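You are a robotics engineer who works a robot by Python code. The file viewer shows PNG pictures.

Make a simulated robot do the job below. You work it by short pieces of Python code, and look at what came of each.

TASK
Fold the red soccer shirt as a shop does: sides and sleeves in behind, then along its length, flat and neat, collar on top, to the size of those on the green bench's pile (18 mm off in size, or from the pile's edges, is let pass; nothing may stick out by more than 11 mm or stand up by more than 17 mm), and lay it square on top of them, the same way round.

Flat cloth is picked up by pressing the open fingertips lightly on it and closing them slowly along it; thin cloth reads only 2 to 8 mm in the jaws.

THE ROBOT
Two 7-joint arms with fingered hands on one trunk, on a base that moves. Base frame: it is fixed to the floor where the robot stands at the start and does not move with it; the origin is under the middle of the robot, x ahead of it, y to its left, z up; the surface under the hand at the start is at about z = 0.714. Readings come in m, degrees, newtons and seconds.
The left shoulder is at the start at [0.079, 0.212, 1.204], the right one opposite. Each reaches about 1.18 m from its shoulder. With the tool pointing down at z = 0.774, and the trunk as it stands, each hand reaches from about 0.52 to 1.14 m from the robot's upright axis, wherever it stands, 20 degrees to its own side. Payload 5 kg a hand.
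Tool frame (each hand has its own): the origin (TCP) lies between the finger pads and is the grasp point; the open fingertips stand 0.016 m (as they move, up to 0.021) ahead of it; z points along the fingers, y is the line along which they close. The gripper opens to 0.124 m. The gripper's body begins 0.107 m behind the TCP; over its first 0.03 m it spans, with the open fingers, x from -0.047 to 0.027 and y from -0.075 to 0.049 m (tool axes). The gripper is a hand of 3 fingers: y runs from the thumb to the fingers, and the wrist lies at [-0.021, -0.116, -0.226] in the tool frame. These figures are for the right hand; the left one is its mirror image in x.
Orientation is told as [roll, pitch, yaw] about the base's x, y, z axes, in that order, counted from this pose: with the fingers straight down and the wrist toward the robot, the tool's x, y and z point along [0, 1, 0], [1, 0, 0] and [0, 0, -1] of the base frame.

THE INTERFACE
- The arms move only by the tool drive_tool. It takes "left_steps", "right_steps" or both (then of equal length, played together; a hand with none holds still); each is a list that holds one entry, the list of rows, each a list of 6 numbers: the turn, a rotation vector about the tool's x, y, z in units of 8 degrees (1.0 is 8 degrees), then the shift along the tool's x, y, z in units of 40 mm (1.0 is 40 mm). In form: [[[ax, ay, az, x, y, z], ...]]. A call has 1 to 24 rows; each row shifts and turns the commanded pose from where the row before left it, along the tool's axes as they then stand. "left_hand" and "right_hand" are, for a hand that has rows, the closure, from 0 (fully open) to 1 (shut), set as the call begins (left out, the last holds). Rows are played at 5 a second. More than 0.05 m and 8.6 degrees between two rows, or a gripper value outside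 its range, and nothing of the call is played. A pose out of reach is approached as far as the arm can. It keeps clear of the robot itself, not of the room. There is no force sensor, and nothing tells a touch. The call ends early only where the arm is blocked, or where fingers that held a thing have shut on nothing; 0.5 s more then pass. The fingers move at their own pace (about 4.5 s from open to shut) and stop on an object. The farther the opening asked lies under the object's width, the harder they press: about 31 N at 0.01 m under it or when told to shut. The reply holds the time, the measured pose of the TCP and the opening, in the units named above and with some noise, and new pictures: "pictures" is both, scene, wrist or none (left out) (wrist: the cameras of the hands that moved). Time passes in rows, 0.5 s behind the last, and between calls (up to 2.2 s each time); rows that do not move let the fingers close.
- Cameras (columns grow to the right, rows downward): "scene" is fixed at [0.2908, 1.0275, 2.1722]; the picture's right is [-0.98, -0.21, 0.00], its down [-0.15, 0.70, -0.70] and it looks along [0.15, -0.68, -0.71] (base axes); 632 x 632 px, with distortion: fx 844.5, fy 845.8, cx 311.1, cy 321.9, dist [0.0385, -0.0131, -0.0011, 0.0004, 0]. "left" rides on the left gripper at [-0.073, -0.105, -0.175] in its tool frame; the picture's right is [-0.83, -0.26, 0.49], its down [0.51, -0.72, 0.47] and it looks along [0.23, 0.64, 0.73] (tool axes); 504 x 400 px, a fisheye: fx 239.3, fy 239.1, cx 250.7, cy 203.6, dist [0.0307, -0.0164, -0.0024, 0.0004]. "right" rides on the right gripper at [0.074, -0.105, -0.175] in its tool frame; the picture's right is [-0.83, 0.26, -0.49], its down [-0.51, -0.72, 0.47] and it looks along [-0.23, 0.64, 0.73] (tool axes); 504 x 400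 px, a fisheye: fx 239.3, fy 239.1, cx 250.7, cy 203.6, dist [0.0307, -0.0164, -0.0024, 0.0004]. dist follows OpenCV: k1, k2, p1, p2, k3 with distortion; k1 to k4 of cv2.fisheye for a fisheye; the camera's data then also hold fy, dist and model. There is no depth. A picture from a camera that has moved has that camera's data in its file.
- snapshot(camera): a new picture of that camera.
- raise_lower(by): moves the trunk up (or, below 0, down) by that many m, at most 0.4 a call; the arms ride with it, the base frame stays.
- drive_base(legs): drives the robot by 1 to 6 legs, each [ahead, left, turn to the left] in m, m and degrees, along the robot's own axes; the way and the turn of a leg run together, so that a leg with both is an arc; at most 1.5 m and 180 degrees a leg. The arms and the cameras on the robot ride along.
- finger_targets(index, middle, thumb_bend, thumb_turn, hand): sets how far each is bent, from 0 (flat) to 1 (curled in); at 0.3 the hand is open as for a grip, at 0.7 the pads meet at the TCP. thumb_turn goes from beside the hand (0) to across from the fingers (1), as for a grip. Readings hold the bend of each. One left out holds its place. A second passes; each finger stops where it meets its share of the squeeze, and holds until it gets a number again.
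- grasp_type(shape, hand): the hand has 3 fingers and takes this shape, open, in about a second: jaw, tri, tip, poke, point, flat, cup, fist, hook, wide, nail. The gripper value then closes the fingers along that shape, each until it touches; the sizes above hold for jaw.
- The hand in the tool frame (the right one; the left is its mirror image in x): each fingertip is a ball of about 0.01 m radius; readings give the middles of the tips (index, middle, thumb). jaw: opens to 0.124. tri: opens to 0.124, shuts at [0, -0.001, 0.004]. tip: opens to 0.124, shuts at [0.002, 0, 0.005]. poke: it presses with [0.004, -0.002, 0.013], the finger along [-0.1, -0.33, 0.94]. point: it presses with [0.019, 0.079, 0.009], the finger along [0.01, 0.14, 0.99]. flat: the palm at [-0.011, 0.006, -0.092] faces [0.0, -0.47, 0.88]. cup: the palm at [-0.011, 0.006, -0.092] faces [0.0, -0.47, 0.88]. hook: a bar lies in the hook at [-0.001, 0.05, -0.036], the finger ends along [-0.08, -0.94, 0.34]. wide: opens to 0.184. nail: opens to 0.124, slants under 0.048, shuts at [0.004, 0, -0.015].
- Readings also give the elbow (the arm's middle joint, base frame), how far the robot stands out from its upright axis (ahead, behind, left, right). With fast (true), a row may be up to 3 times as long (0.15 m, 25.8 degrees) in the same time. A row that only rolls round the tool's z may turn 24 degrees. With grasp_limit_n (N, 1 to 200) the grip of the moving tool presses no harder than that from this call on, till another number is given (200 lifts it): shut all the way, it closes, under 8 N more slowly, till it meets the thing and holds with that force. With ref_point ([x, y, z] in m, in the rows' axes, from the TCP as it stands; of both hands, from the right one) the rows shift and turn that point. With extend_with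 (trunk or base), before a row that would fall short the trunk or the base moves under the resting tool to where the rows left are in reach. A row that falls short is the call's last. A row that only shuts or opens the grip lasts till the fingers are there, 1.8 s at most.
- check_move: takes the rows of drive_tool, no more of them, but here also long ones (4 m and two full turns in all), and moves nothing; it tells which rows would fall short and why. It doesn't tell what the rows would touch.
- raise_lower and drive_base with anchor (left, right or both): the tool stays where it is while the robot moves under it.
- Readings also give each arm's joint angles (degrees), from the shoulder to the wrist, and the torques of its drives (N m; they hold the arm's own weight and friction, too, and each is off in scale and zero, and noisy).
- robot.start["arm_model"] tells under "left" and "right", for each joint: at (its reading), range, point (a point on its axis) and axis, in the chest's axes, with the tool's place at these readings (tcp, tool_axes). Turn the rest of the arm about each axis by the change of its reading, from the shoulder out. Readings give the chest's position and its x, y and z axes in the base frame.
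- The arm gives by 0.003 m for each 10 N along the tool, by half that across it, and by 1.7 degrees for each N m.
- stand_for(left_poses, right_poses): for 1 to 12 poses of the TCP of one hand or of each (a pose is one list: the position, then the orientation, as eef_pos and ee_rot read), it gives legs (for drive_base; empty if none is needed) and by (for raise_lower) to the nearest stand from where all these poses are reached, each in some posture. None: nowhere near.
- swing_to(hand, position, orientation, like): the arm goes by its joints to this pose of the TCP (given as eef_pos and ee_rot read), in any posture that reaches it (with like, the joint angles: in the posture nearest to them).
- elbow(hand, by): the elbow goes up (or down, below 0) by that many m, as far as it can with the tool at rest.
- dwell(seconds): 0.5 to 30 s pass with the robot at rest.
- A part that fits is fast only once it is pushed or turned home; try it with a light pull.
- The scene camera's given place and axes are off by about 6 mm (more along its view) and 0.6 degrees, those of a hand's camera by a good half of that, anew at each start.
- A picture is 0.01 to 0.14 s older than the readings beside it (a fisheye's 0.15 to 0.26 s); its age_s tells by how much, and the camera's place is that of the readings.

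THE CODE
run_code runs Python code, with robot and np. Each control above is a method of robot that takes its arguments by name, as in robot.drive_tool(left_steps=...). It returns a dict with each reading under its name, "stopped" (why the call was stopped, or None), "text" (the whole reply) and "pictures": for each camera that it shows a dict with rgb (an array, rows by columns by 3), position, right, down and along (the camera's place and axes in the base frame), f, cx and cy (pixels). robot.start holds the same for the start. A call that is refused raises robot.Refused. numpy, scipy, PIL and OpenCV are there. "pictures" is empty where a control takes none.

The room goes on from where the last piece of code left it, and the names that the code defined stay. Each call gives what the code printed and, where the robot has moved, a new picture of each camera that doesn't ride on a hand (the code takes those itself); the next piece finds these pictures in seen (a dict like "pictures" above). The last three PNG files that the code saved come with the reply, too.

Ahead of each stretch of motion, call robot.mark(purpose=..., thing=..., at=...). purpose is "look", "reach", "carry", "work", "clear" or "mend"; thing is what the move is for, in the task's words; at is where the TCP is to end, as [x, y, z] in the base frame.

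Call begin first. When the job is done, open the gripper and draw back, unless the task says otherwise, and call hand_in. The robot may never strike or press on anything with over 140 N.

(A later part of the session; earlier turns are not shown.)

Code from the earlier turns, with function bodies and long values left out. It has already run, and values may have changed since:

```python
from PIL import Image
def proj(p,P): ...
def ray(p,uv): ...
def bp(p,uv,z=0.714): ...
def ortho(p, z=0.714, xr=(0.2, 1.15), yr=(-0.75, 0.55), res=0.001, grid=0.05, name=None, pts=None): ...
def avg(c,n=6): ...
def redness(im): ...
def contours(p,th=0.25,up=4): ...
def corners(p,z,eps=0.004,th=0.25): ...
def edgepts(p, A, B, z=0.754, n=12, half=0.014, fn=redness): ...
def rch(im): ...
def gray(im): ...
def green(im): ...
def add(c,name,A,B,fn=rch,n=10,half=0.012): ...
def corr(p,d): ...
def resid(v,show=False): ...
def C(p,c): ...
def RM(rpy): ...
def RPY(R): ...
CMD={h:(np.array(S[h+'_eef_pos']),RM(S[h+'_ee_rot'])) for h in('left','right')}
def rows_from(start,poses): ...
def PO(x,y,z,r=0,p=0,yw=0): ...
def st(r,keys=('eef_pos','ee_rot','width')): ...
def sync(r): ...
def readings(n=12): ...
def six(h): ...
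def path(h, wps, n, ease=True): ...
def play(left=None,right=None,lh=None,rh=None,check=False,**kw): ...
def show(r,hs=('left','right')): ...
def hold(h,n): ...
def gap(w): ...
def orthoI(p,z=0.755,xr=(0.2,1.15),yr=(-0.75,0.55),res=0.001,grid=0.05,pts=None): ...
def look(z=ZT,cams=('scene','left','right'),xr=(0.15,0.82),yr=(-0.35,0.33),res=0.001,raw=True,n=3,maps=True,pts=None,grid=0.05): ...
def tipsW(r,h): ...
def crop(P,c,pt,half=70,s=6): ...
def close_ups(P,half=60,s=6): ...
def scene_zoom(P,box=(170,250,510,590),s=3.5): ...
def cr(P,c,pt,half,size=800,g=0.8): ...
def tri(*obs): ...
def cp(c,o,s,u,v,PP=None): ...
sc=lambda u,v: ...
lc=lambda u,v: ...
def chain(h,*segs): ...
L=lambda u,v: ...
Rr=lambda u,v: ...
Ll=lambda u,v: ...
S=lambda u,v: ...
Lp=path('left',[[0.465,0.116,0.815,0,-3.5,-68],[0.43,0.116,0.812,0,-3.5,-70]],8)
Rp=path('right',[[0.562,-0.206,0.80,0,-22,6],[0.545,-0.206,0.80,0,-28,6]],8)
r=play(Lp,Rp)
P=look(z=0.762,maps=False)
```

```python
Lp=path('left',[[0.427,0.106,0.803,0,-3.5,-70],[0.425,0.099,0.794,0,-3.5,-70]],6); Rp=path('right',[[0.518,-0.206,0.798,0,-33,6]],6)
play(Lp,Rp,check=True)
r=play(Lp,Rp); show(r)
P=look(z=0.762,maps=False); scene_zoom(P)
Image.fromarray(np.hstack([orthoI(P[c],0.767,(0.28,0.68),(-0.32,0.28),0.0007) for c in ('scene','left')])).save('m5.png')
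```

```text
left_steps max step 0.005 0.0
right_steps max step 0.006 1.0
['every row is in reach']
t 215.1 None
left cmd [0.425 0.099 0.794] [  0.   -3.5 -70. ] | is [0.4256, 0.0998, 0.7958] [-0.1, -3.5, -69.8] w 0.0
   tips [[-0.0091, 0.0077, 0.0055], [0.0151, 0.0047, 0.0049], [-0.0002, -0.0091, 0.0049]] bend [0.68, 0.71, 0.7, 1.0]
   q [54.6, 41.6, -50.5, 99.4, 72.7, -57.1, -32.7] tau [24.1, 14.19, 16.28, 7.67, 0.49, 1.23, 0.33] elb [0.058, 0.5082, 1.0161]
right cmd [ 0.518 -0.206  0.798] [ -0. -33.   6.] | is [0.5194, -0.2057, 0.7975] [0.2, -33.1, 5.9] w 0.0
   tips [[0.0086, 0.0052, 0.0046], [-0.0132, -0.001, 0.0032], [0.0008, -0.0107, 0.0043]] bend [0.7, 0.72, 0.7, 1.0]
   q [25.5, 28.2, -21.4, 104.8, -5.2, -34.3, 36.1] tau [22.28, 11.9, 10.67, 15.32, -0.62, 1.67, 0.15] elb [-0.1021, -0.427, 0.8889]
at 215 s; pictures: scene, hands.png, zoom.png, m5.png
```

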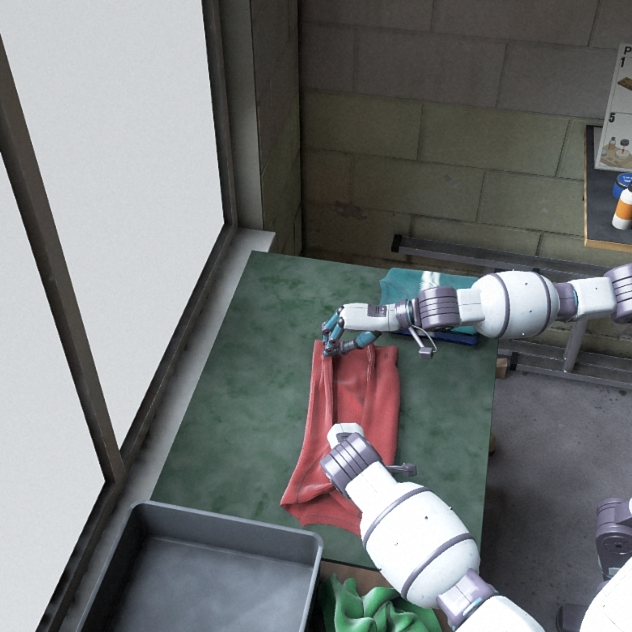

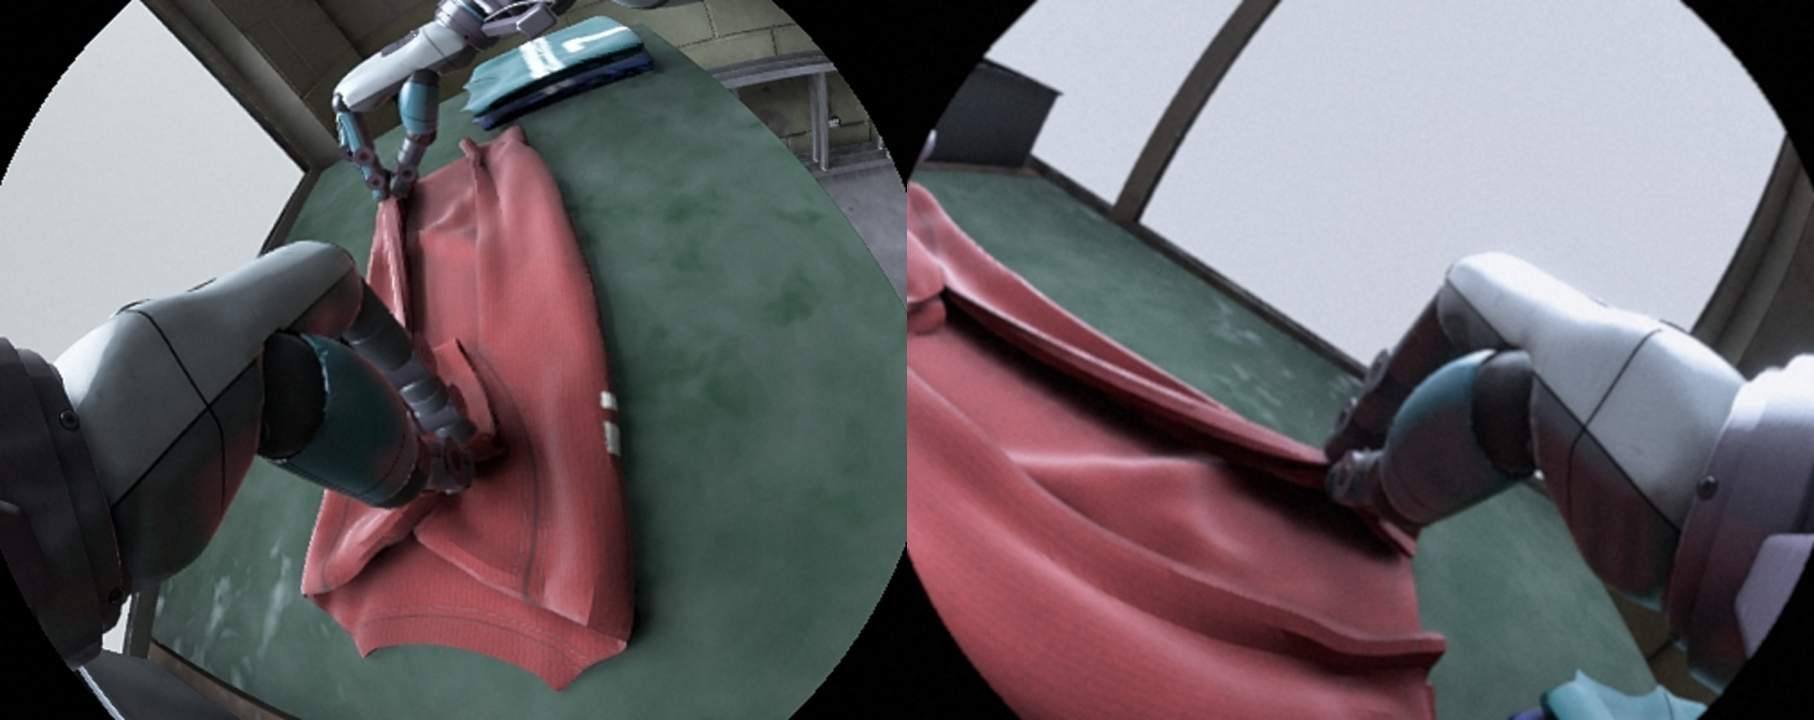

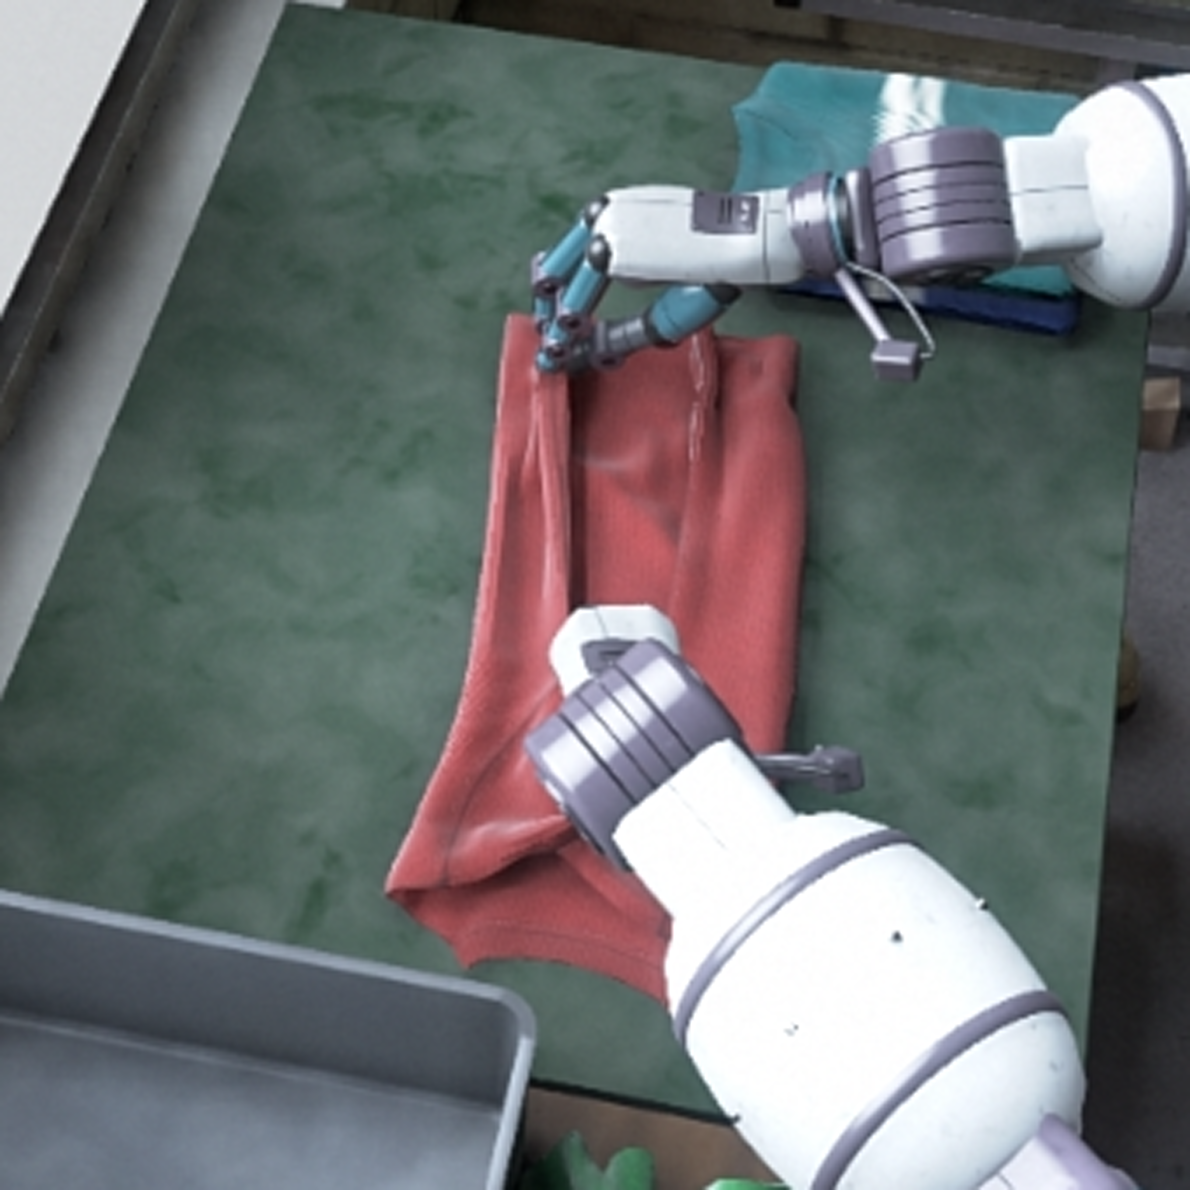

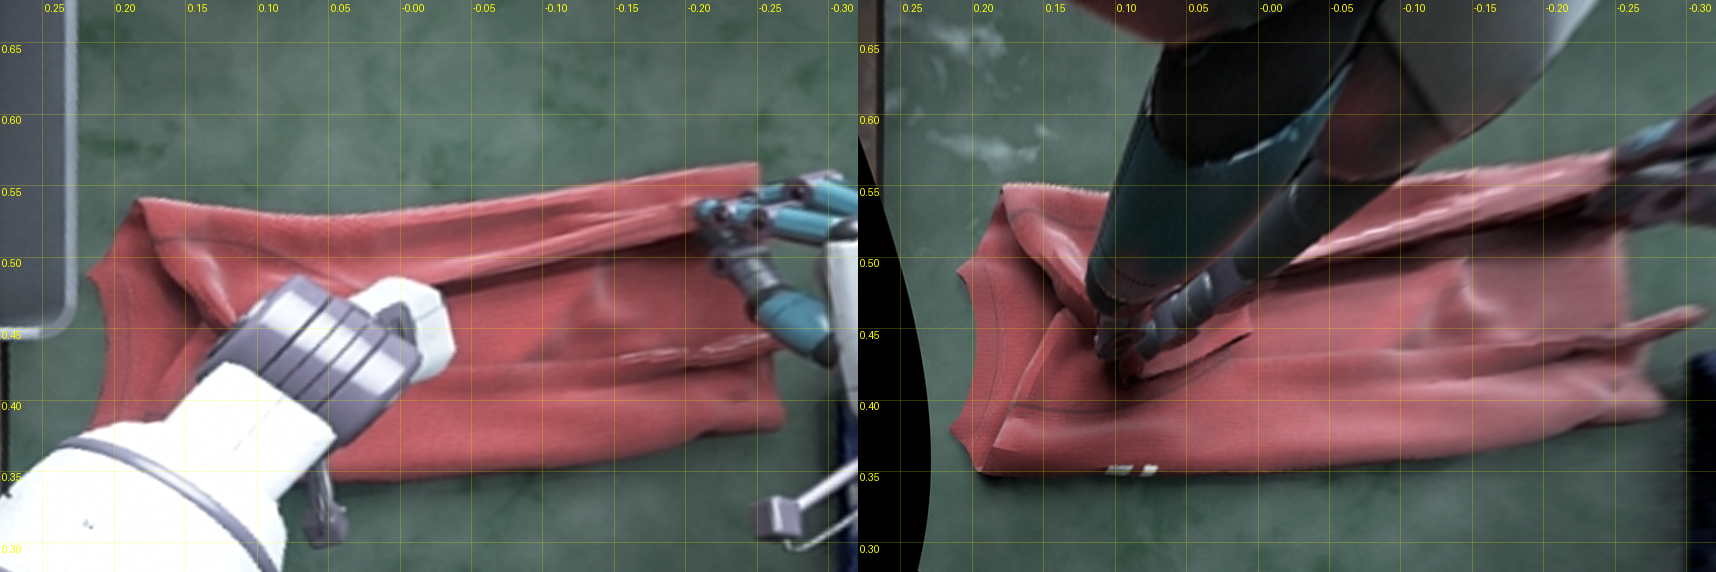

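```python
robot.mark(purpose='clear',thing='far side of the red shirt',at=[0.508,-0.206,0.808])
Lp=np.vstack([hold('left',6),path('left',[[0.423,0.099,0.802,0,-3.5,-70]],4)]); Rp=np.vstack([hold('right',5),path('right',[[0.510,-0.206,0.806,0,-33,6]],5)])
r=play(Lp,Rp,lh=gap(0.04),rh=gap(0.04)); show(r)
P=look(z=0.762,maps=False); scene_zoom(P)
```

```text
t 218.4 None
left cmd [0.423 0.099 0.802] [  0.   -3.5 -70. ] | is [0.4228, 0.0988, 0.8033] [-0.1, -3.5, -69.8] w 0.0413
   tips [[-0.0086, 0.0299, 0.0049], [0.0154, 0.03, 0.0049], [0.0004, -0.0309, 0.0026]] bend [0.57, 0.57, 0.56, 1.0]
   q [54.8, 41.9, -50.3, 100.3, 72.6, -57.5, -31.9] tau [23.68, 15.38, 17.21, 7.5, 0.49, 1.2, 0.24] elb [0.057, 0.5101, 1.018]
right cmd [ 0.51  -0.206  0.806] [ -0. -33.   6.] | is [0.5118, -0.2057, 0.8061] [0.2, -33.2, 6.0] w 0.0422
   tips [[0.0088, 0.0298, 0.0049], [-0.0159, 0.0306, 0.005], [0.0002, -0.0322, 0.0026]] bend [0.57, 0.57, 0.56, 1.0]
   q [24.8, 28.7, -21.0, 106.6, -5.0, -35.3, 36.1] tau [20.88, 13.1, 9.79, 14.98, -0.46, 1.56, 0.11] elb [-0.108, -0.4299, 0.89]
at 218 s; pictures: scene, hands.png, zoom.png
```

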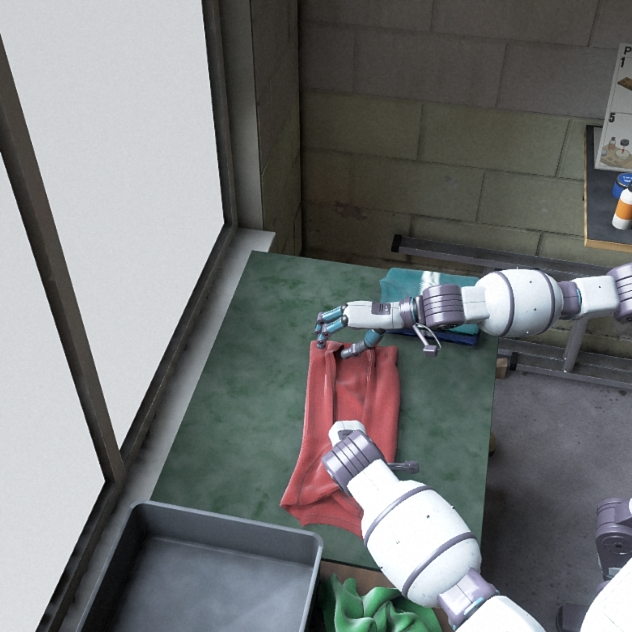

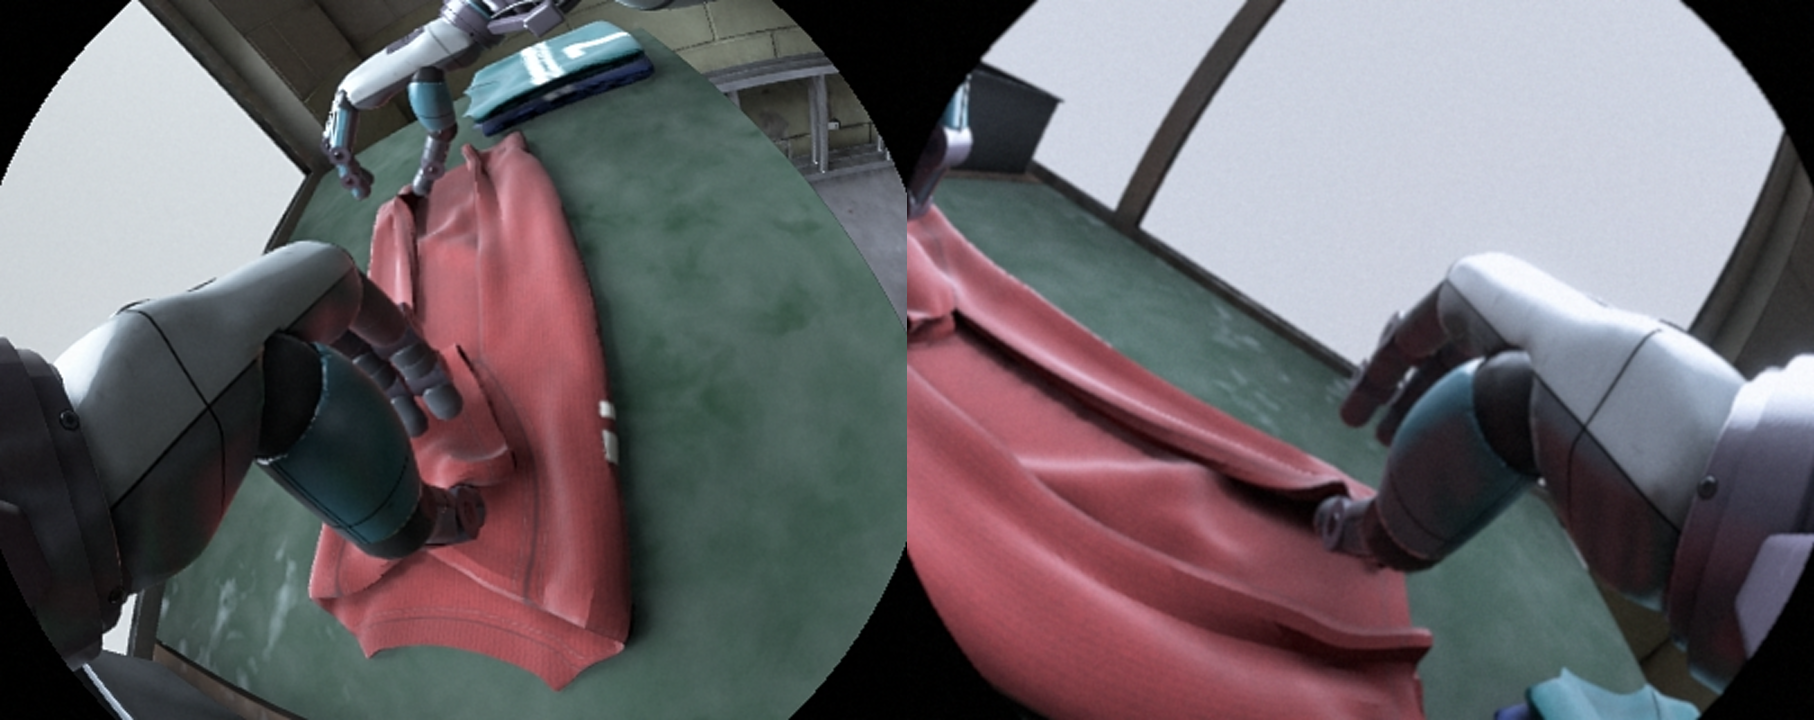

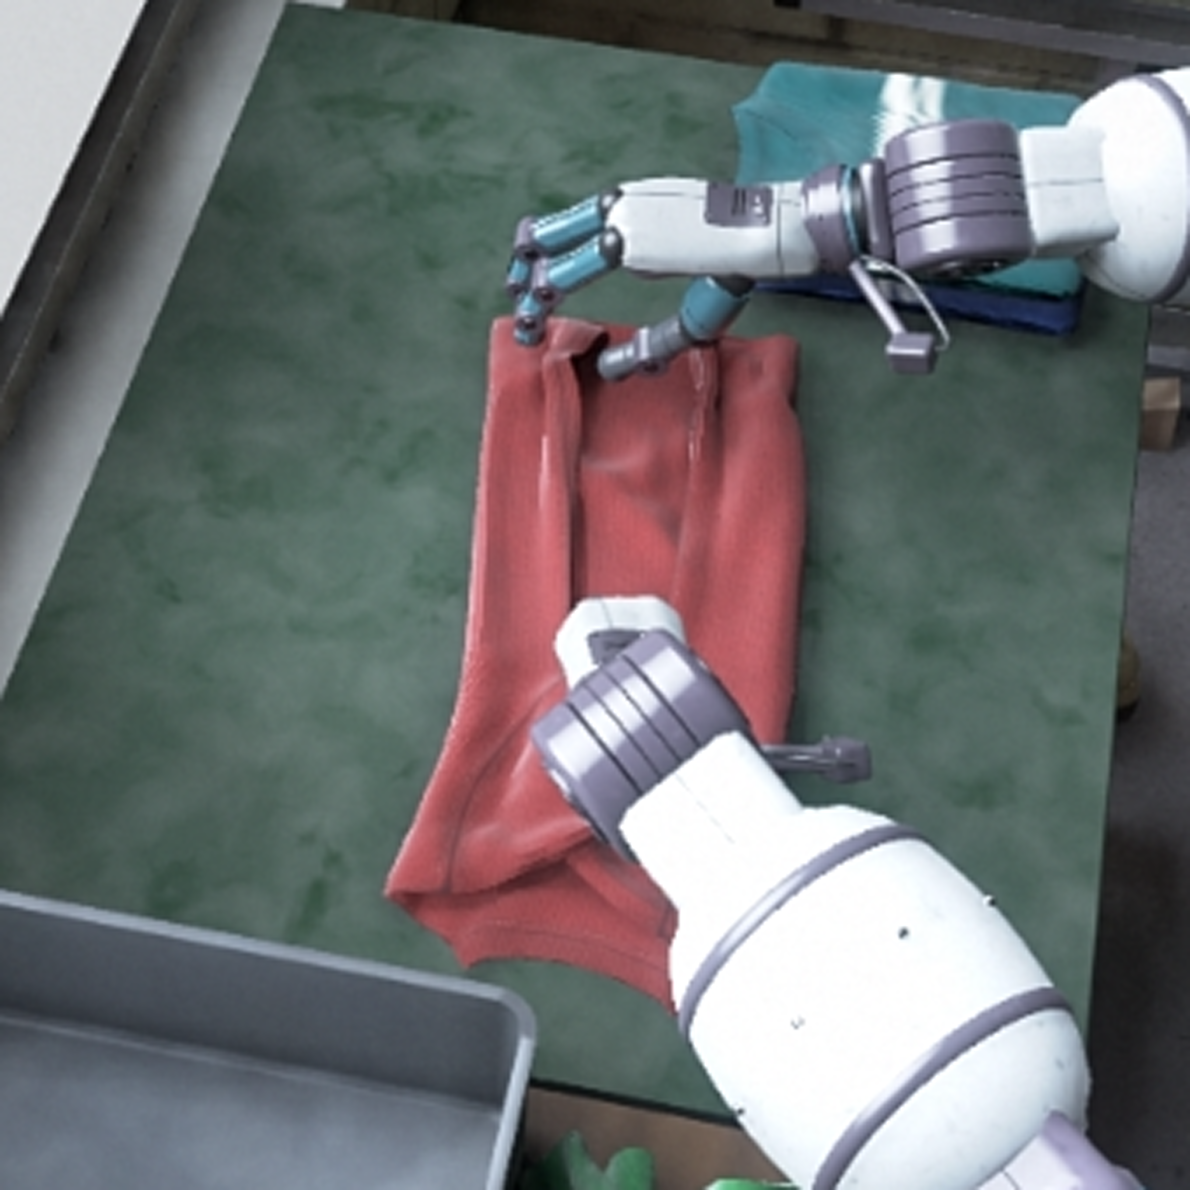

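```python
Lp=chain('left',([[0.44,0.07,0.84,0,-3,-68],[0.53,-0.12,0.85,0,-2,-62],[0.555,-0.228,0.822,0,-2,-60]],18))
Rp=chain('right',([[0.485,-0.212,0.832,0,-25,14],[0.42,-0.24,0.84,0,-8,45],[0.398,-0.245,0.825,0,-2,58]],15)); Rp=np.vstack([Rp,np.tile(Rp[-1],(3,1))])
play(Lp,Rp,check=True)
def check_seq(Ls,Rs):
    a={}
    for h,W in(('left',Ls),('right',Rs)):
        if W is not None: a[h+'_steps']=[rows_from(CMD[h],[PO(*w) for w in W])]
    print([l for l in robot.check_move(**a)['text'].split('\n') if 'fingertips' not in l])
Ls=list(Lp[2::3])+[[0.555,-0.228,0.775,0,-2,-60],[0.545,-0.16,0.90,0,-2,-60],[0.53,-0.03,0.96,0,-2,-60],[0.52,0.1,0.90,0,-2,-62],[0.518,0.16,0.80,0,-2,-65]]
Rs=list(Rp[2::3])+[[0.398,-0.245,0.775,0,-2,58],[0.39,-0.17,0.90,0,-2,58],[0.375,-0.03,0.96,0,-2,58],[0.365,0.1,0.90,0,-2,55],[0.362,0.16,0.80,0,-2,53]]
check_seq(Ls,Rs)
```

```text
left_steps max step 0.029 0.8
right_steps max step 0.013 5.0
['every row is in reach']
['every row is in reach']
at 218 s; pictures: scene
```

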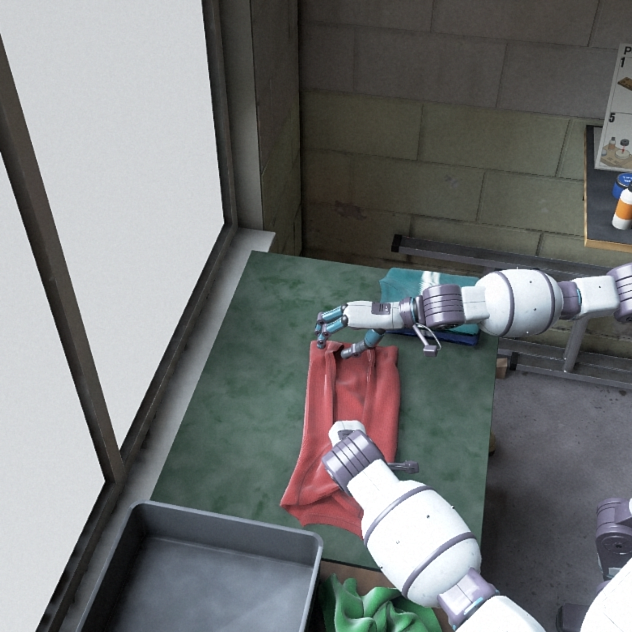

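```python
robot.mark(purpose='reach',thing='hem corners of the red shirt',at=[0.555,-0.228,0.775])
r=play(Lp,Rp,lh=gap(0.046),rh=gap(0.046)); show(r)
P=look(z=0.762,maps=False); scene_zoom(P)
Image.fromarray(np.hstack([orthoI(P[c],0.767,(0.30,0.65),(-0.33,0.02),0.0006) for c in ('scene','left','right')])).save('m6.png')
```

```text
t 222.5 None
left cmd [ 0.555 -0.228  0.822] [  0.  -2. -60.] | is [0.5544, -0.2275, 0.8235] [-0.1, -1.7, -60.1] w 0.0458
   tips [[-0.0078, 0.032, 0.0052], [0.0153, 0.0326, 0.0047], [-0.0003, -0.0347, 0.0031]] bend [0.55, 0.55, 0.55, 1.0]
   q [70.9, 3.7, -58.4, 67.2, 51.1, -57.9, -12.1] tau [32.99, -6.76, 13.41, 9.34, 0.2, 1.54, 0.37] elb [0.2078, 0.2109, 1.026]
right cmd [ 0.398 -0.245  0.825] [ 0. -2. 58.] | is [0.4001, -0.2443, 0.8257] [0.1, -2.1, 57.9] w 0.0467
   tips [[0.0088, 0.0335, 0.0049], [-0.0152, 0.0333, 0.0057], [-0.0009, -0.0329, 0.003]] bend [0.55, 0.55, 0.55, 1.0]
   q [53.2, 59.1, -50.9, 106.0, 78.3, -49.1, -26.3] tau [25.13, 21.04, 17.04, 7.89, 0.55, 1.21, 0.08] elb [-0.0111, -0.6082, 1.0998]
at 222 s; pictures: scene, hands.png, zoom.png, m6.png
```

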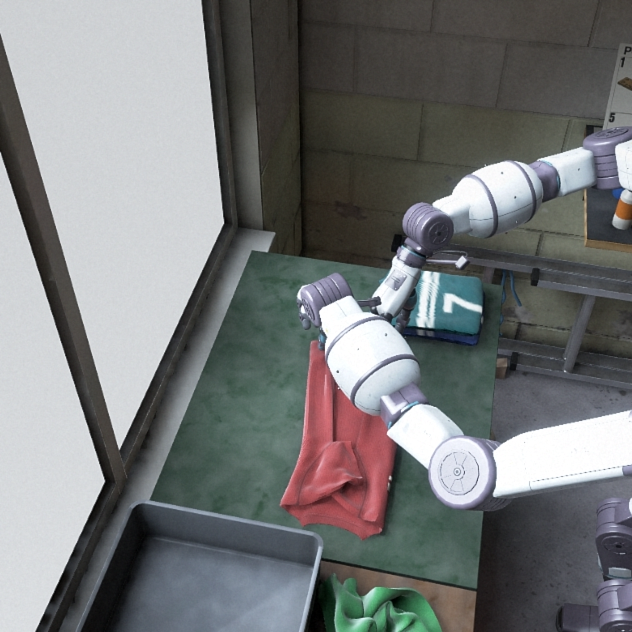

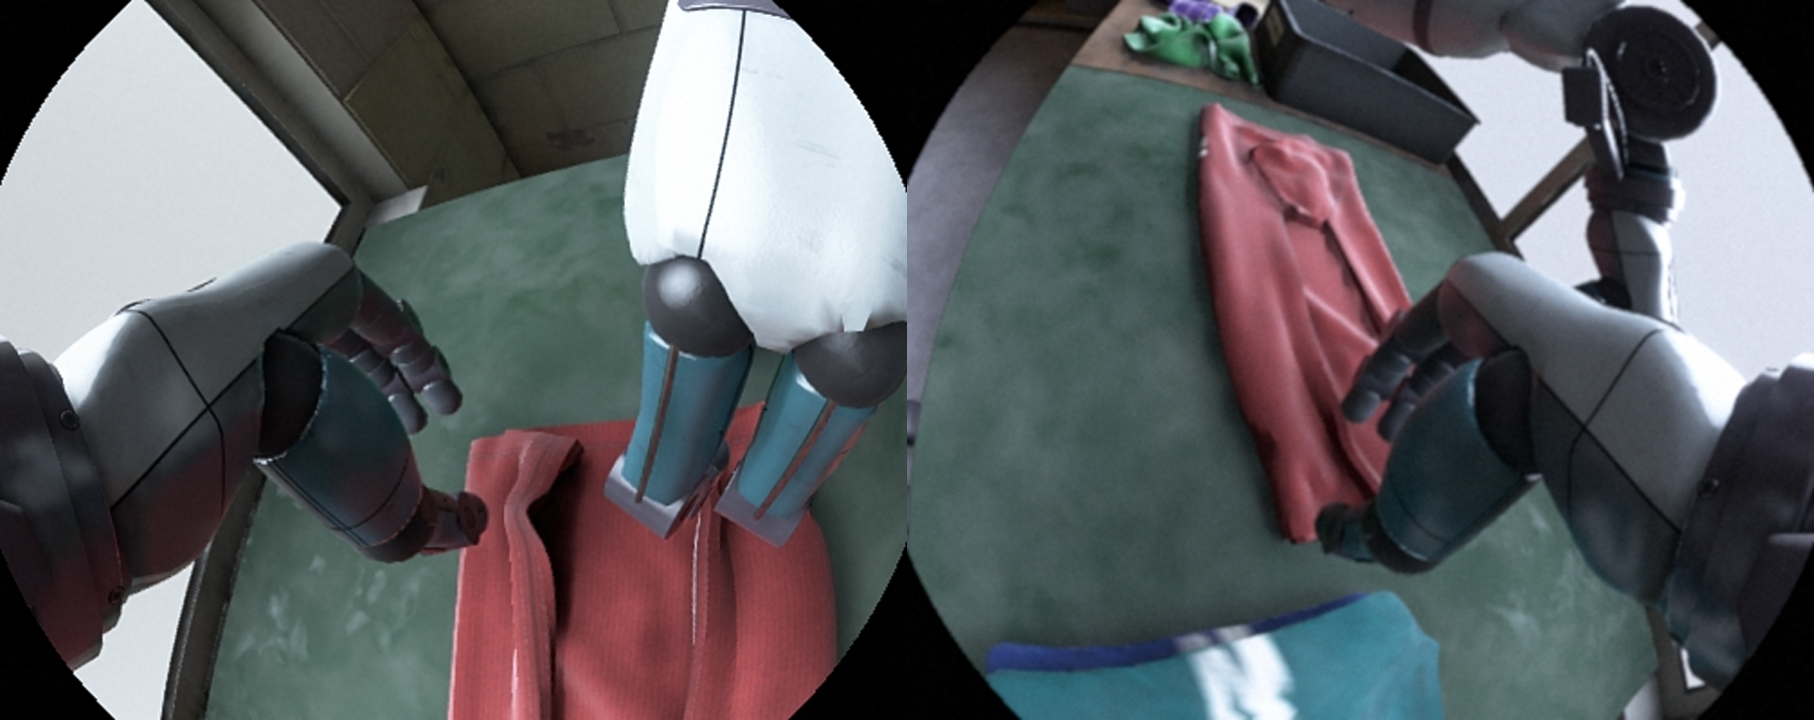

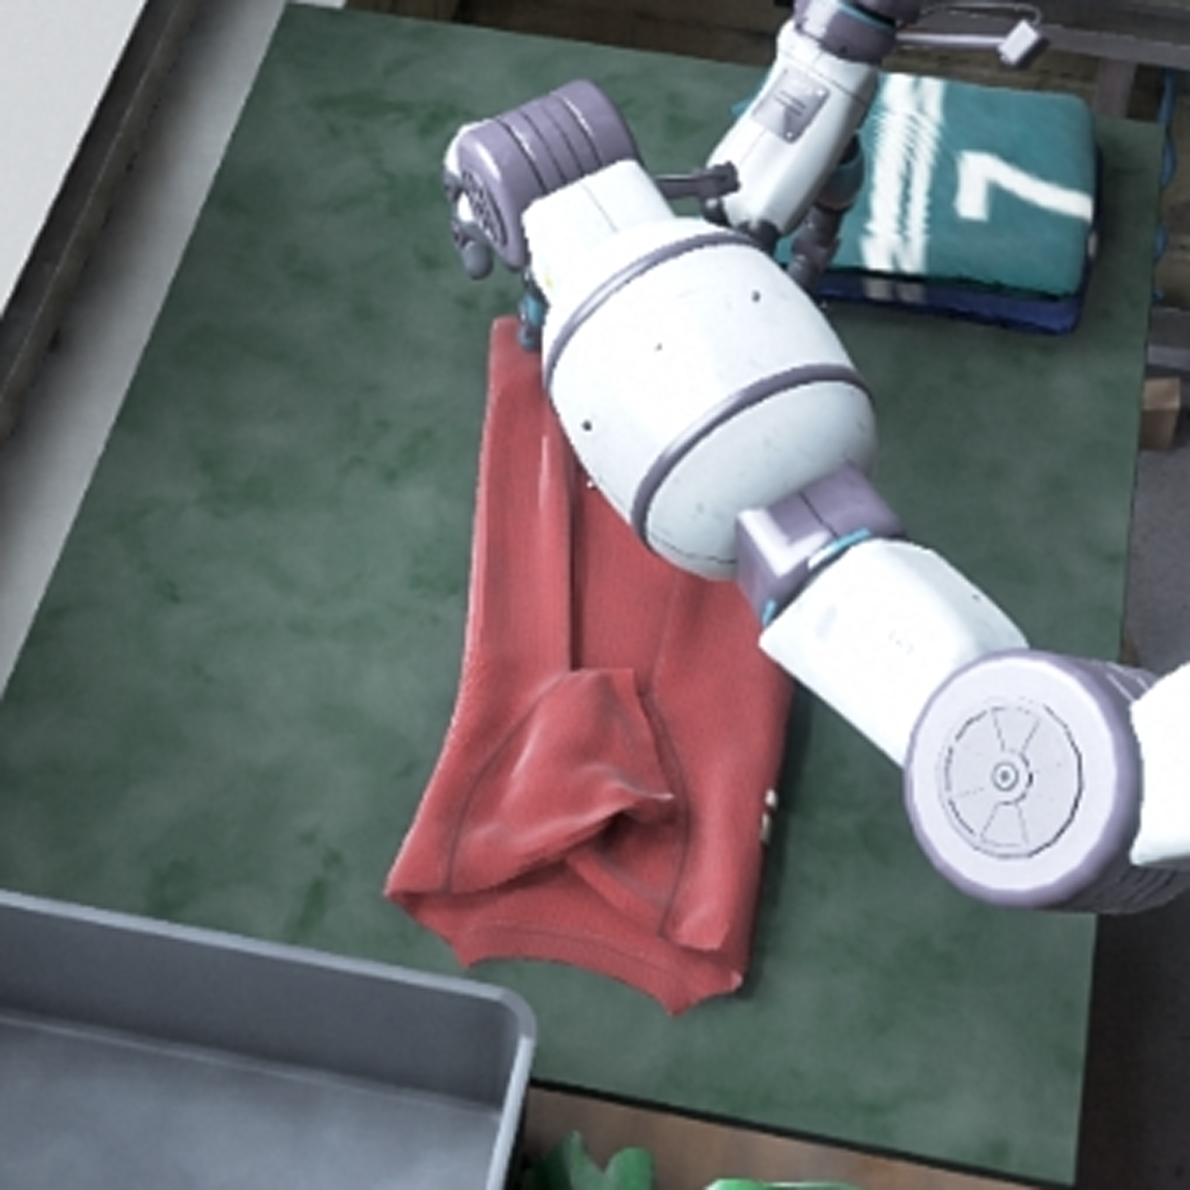

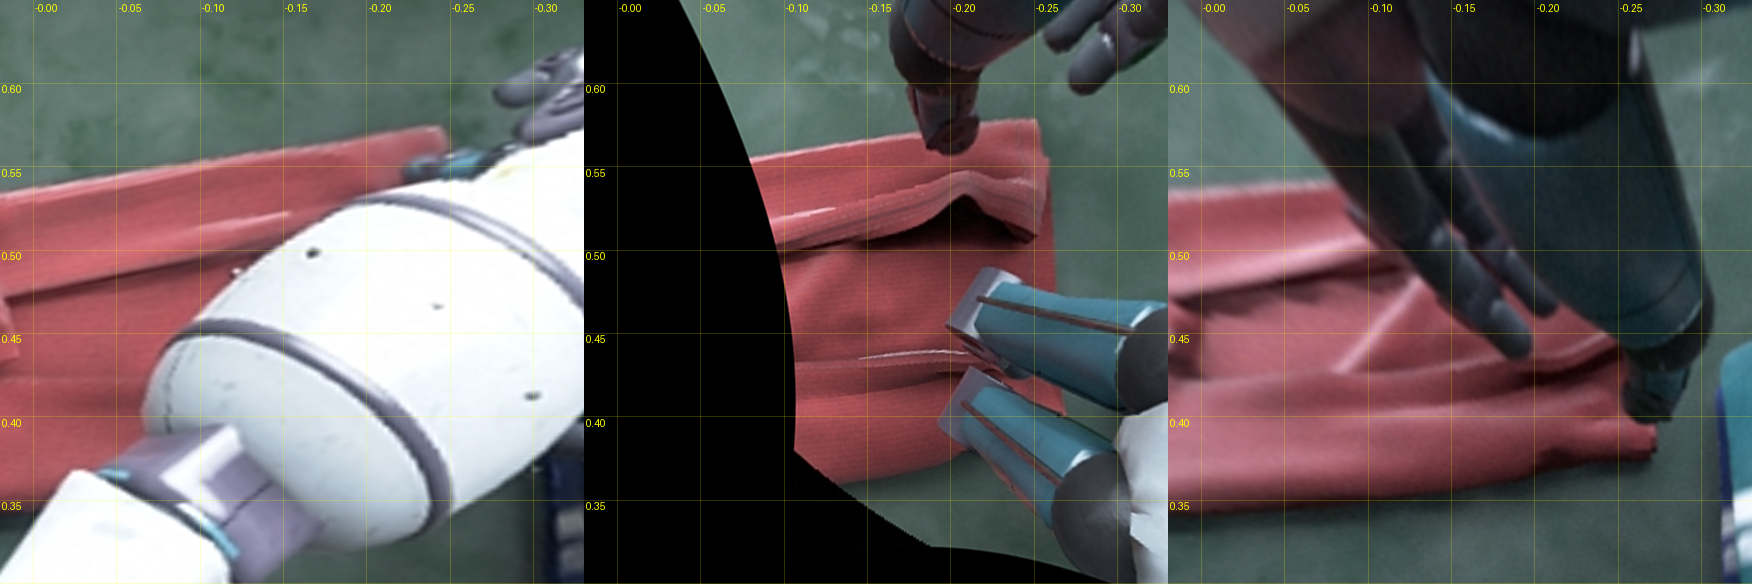

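```python
Lp=chain('left',([[0.556,-0.228,0.80,0,1.5,-70],[0.556,-0.228,0.7738,0,3,-72]],8))
Rp=chain('right',([[0.394,-0.243,0.80,0,-5,70],[0.393,-0.243,0.7718,0,-6,72]],8))
play(Lp,Rp,check=True)
r=play(Lp,Rp); show(r); print(tipsW(r,'left'),tipsW(r,'right'))
P=look(z=0.762,maps=False); close_ups(P,75,6)
```

```text
left_steps max step 0.01 2.5
right_steps max step 0.011 2.9
['every row is in reach']
t 224.5 None
left cmd [ 0.556  -0.228   0.7738] [  0.   3. -72.] | is [0.5551, -0.2275, 0.7764] [0.2, 3.0, -71.9] w 0.0458
   tips [[-0.0078, 0.032, 0.0052], [0.0153, 0.0326, 0.0047], [0.0003, -0.0329, 0.0028]] bend [0.55, 0.55, 0.55, 1.0]
   q [72.8, -0.7, -59.6, 54.5, 60.1, -59.2, -31.4] tau [33.52, -6.45, 10.85, 7.8, 0.23, 0.64, 0.32] elb [0.2159, 0.1739, 1.0388]
right cmd [ 0.393  -0.243   0.7718] [ 0. -6. 72.] | is [0.3949, -0.243, 0.7755] [-0.1, -5.8, 71.8] w 0.0467
   tips [[0.0088, 0.0335, 0.0049], [-0.0152, 0.0333, 0.0057], [-0.0009, -0.0329, 0.003]] bend [0.55, 0.55, 0.55, 1.0]
   q [50.6, 55.5, -50.3, 97.5, 92.4, -50.7, -53.3] tau [23.02, 20.89, 12.88, 6.08, 0.14, 0.58, 0.0] elb [-0.0089, -0.591, 1.0721]
[[ 0.5575 -0.26    0.7695]
 [ 0.5797 -0.2535  0.7701]
 [ 0.5451 -0.196   0.7753]] [[ 0.3971 -0.2081  0.774 ]
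 [ 0.4199 -0.2157  0.7732]
 [ 0.3856 -0.2741  0.7692]]
at 224 s; pictures: scene, hands.png, close.png
```

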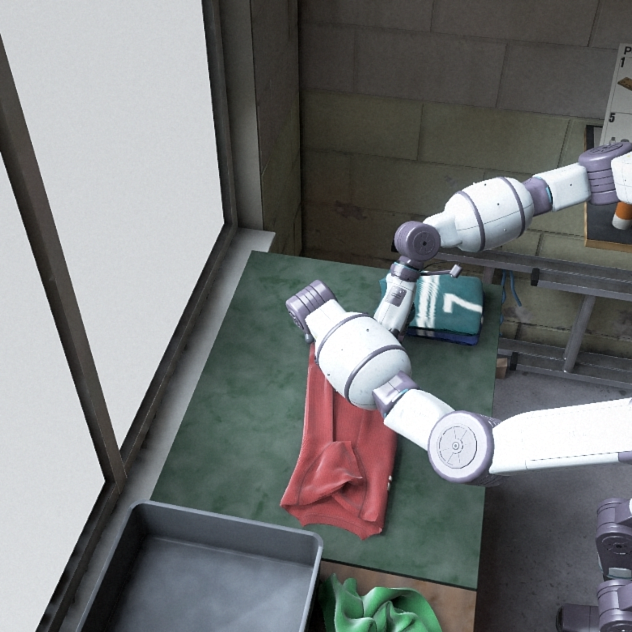

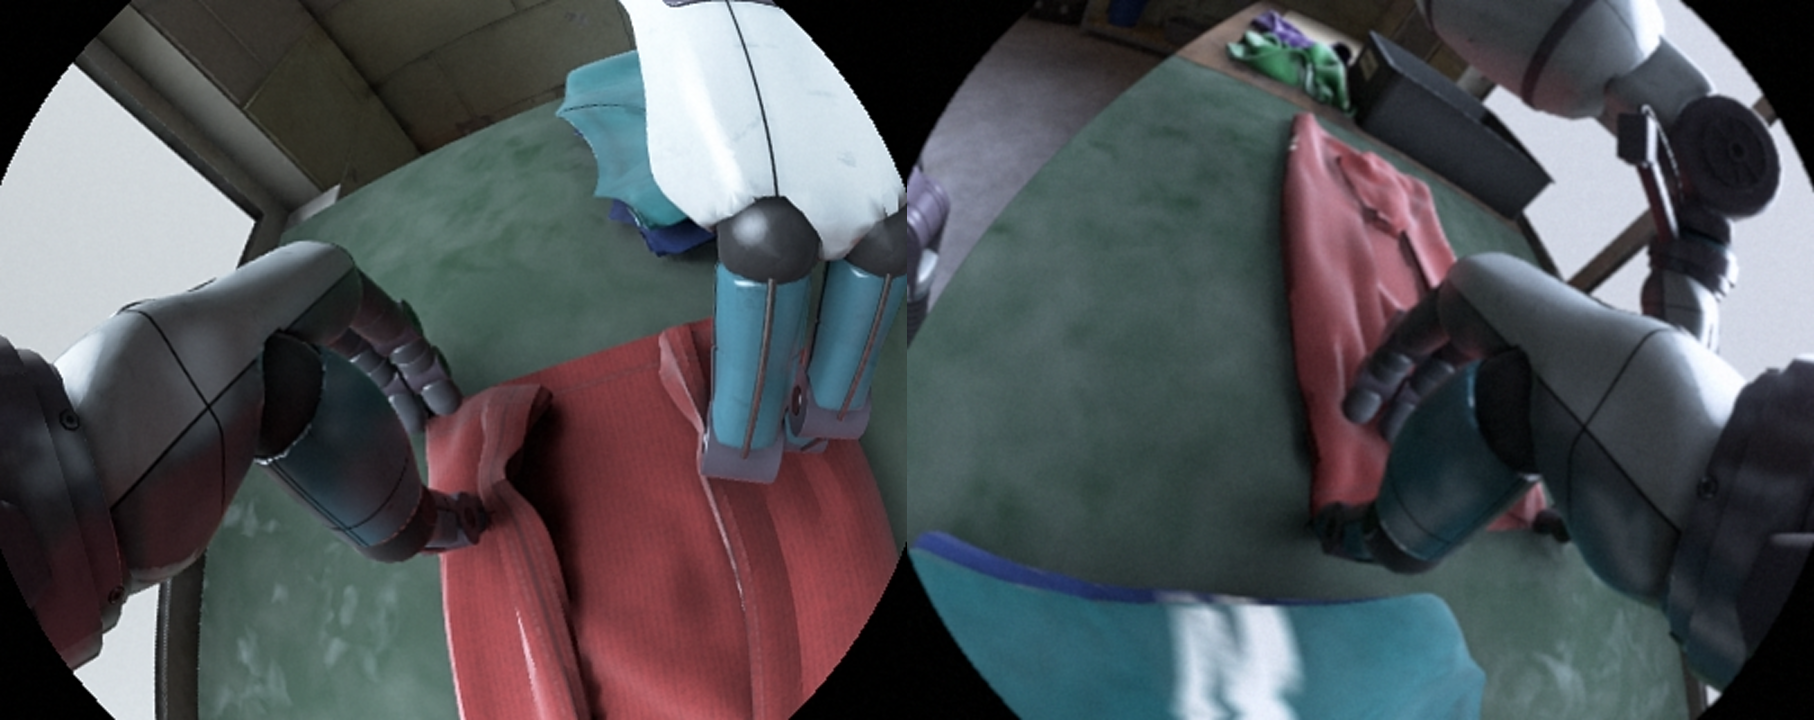

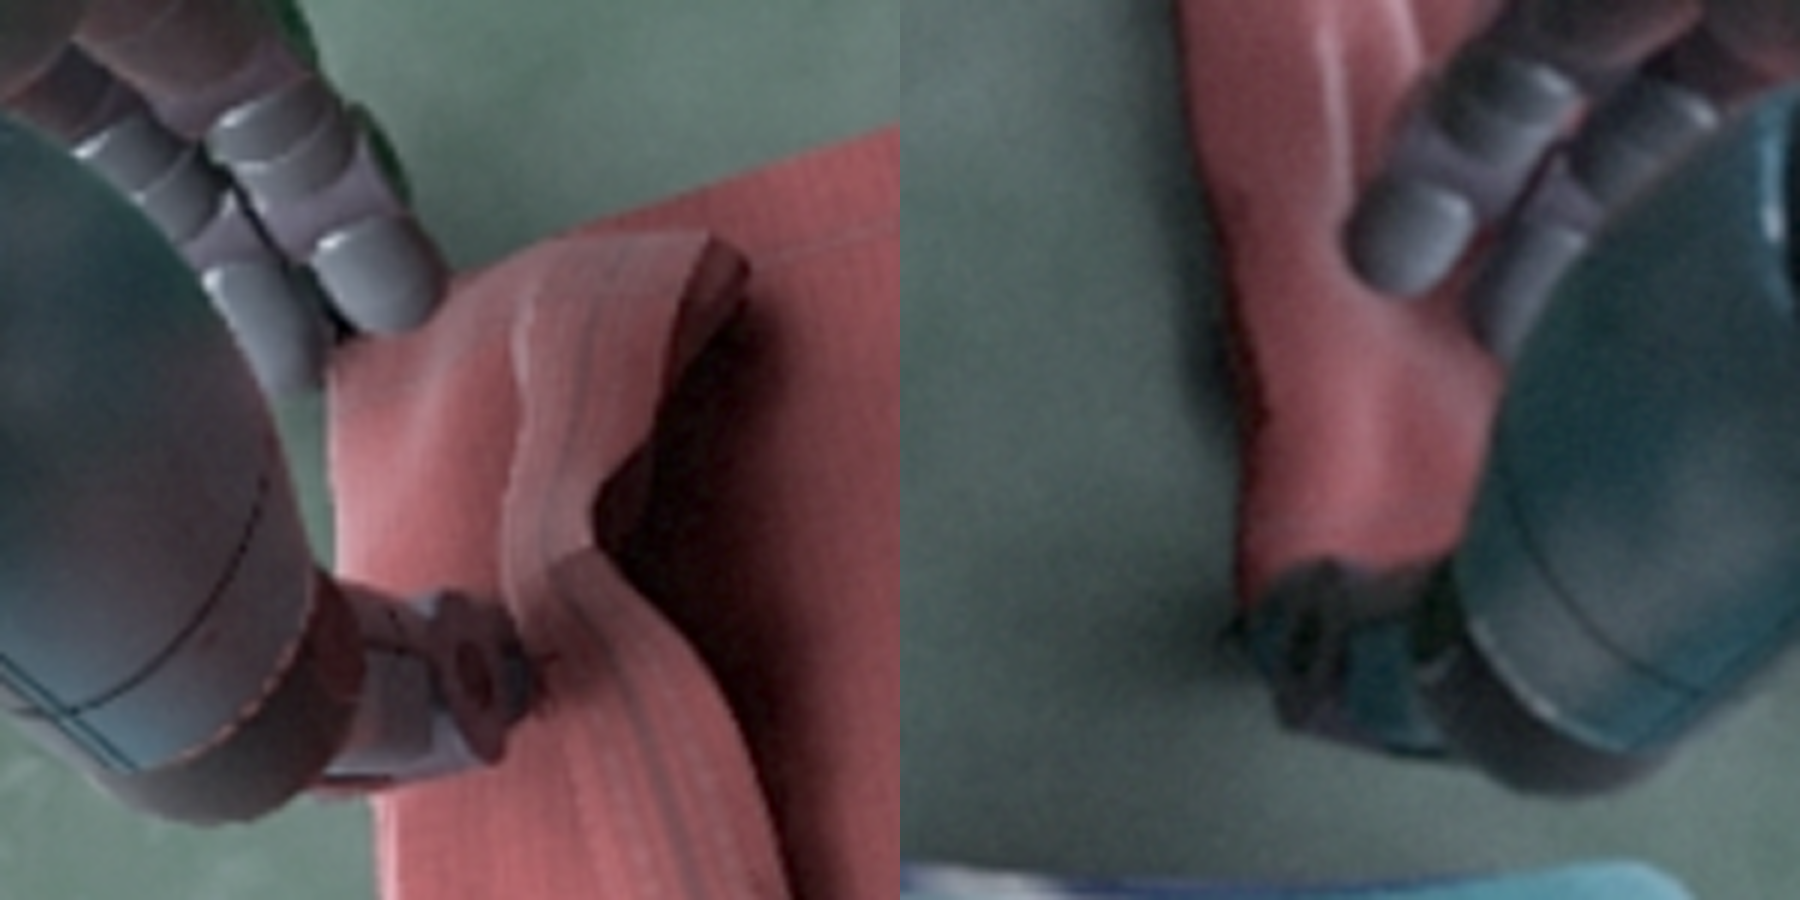

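```python
Lp=np.vstack([path('left',[[0.551,-0.221,0.7745,0,2,-72]],8,False)]); Lp=np.vstack([Lp,np.tile(Lp[-1],(2,1))])
Rp=np.vstack([path('right',[[0.398,-0.236,0.7735,0,-5,72]],8,False)]); Rp=np.vstack([Rp,np.tile(Rp[-1],(2,1))])
r=play(Lp,Rp,lh=1.0,rh=1.0); show(r)
P=look(z=0.762,maps=False); close_ups(P,75,6)
```

```text
t 227.0 None
left cmd [ 0.551  -0.221   0.7745] [ -0.   2. -72.] | is [0.5505, -0.2205, 0.7771] [0.2, 2.2, -71.9] w 0.0
   tips [[-0.0089, 0.0039, 0.0052], [0.015, 0.0035, 0.0034], [-0.0005, -0.0126, 0.0038]] bend [0.7, 0.71, 0.69, 1.0]
   q [72.3, 1.1, -60.5, 57.2, 60.9, -58.5, -30.4] tau [33.0, -6.0, 11.71, 8.98, 0.28, 0.97, 0.31] elb [0.214, 0.189, 1.036]
right cmd [ 0.398  -0.236   0.7735] [-0. -5. 72.] | is [0.4002, -0.2352, 0.7755] [0.1, -5.2, 71.9] w 0.0
   tips [[0.0104, 0.0053, 0.0051], [-0.0162, 0.0026, 0.0049], [0.0009, -0.0129, 0.0039]] bend [0.7, 0.71, 0.69, 1.0]
   q [52.3, 54.8, -51.9, 97.0, 91.6, -50.9, -52.1] tau [24.74, 20.94, 14.69, 6.34, 0.51, 0.55, -0.06] elb [0.0011, -0.5861, 1.0731]
at 228 s; pictures: scene, hands.png, close.png
```

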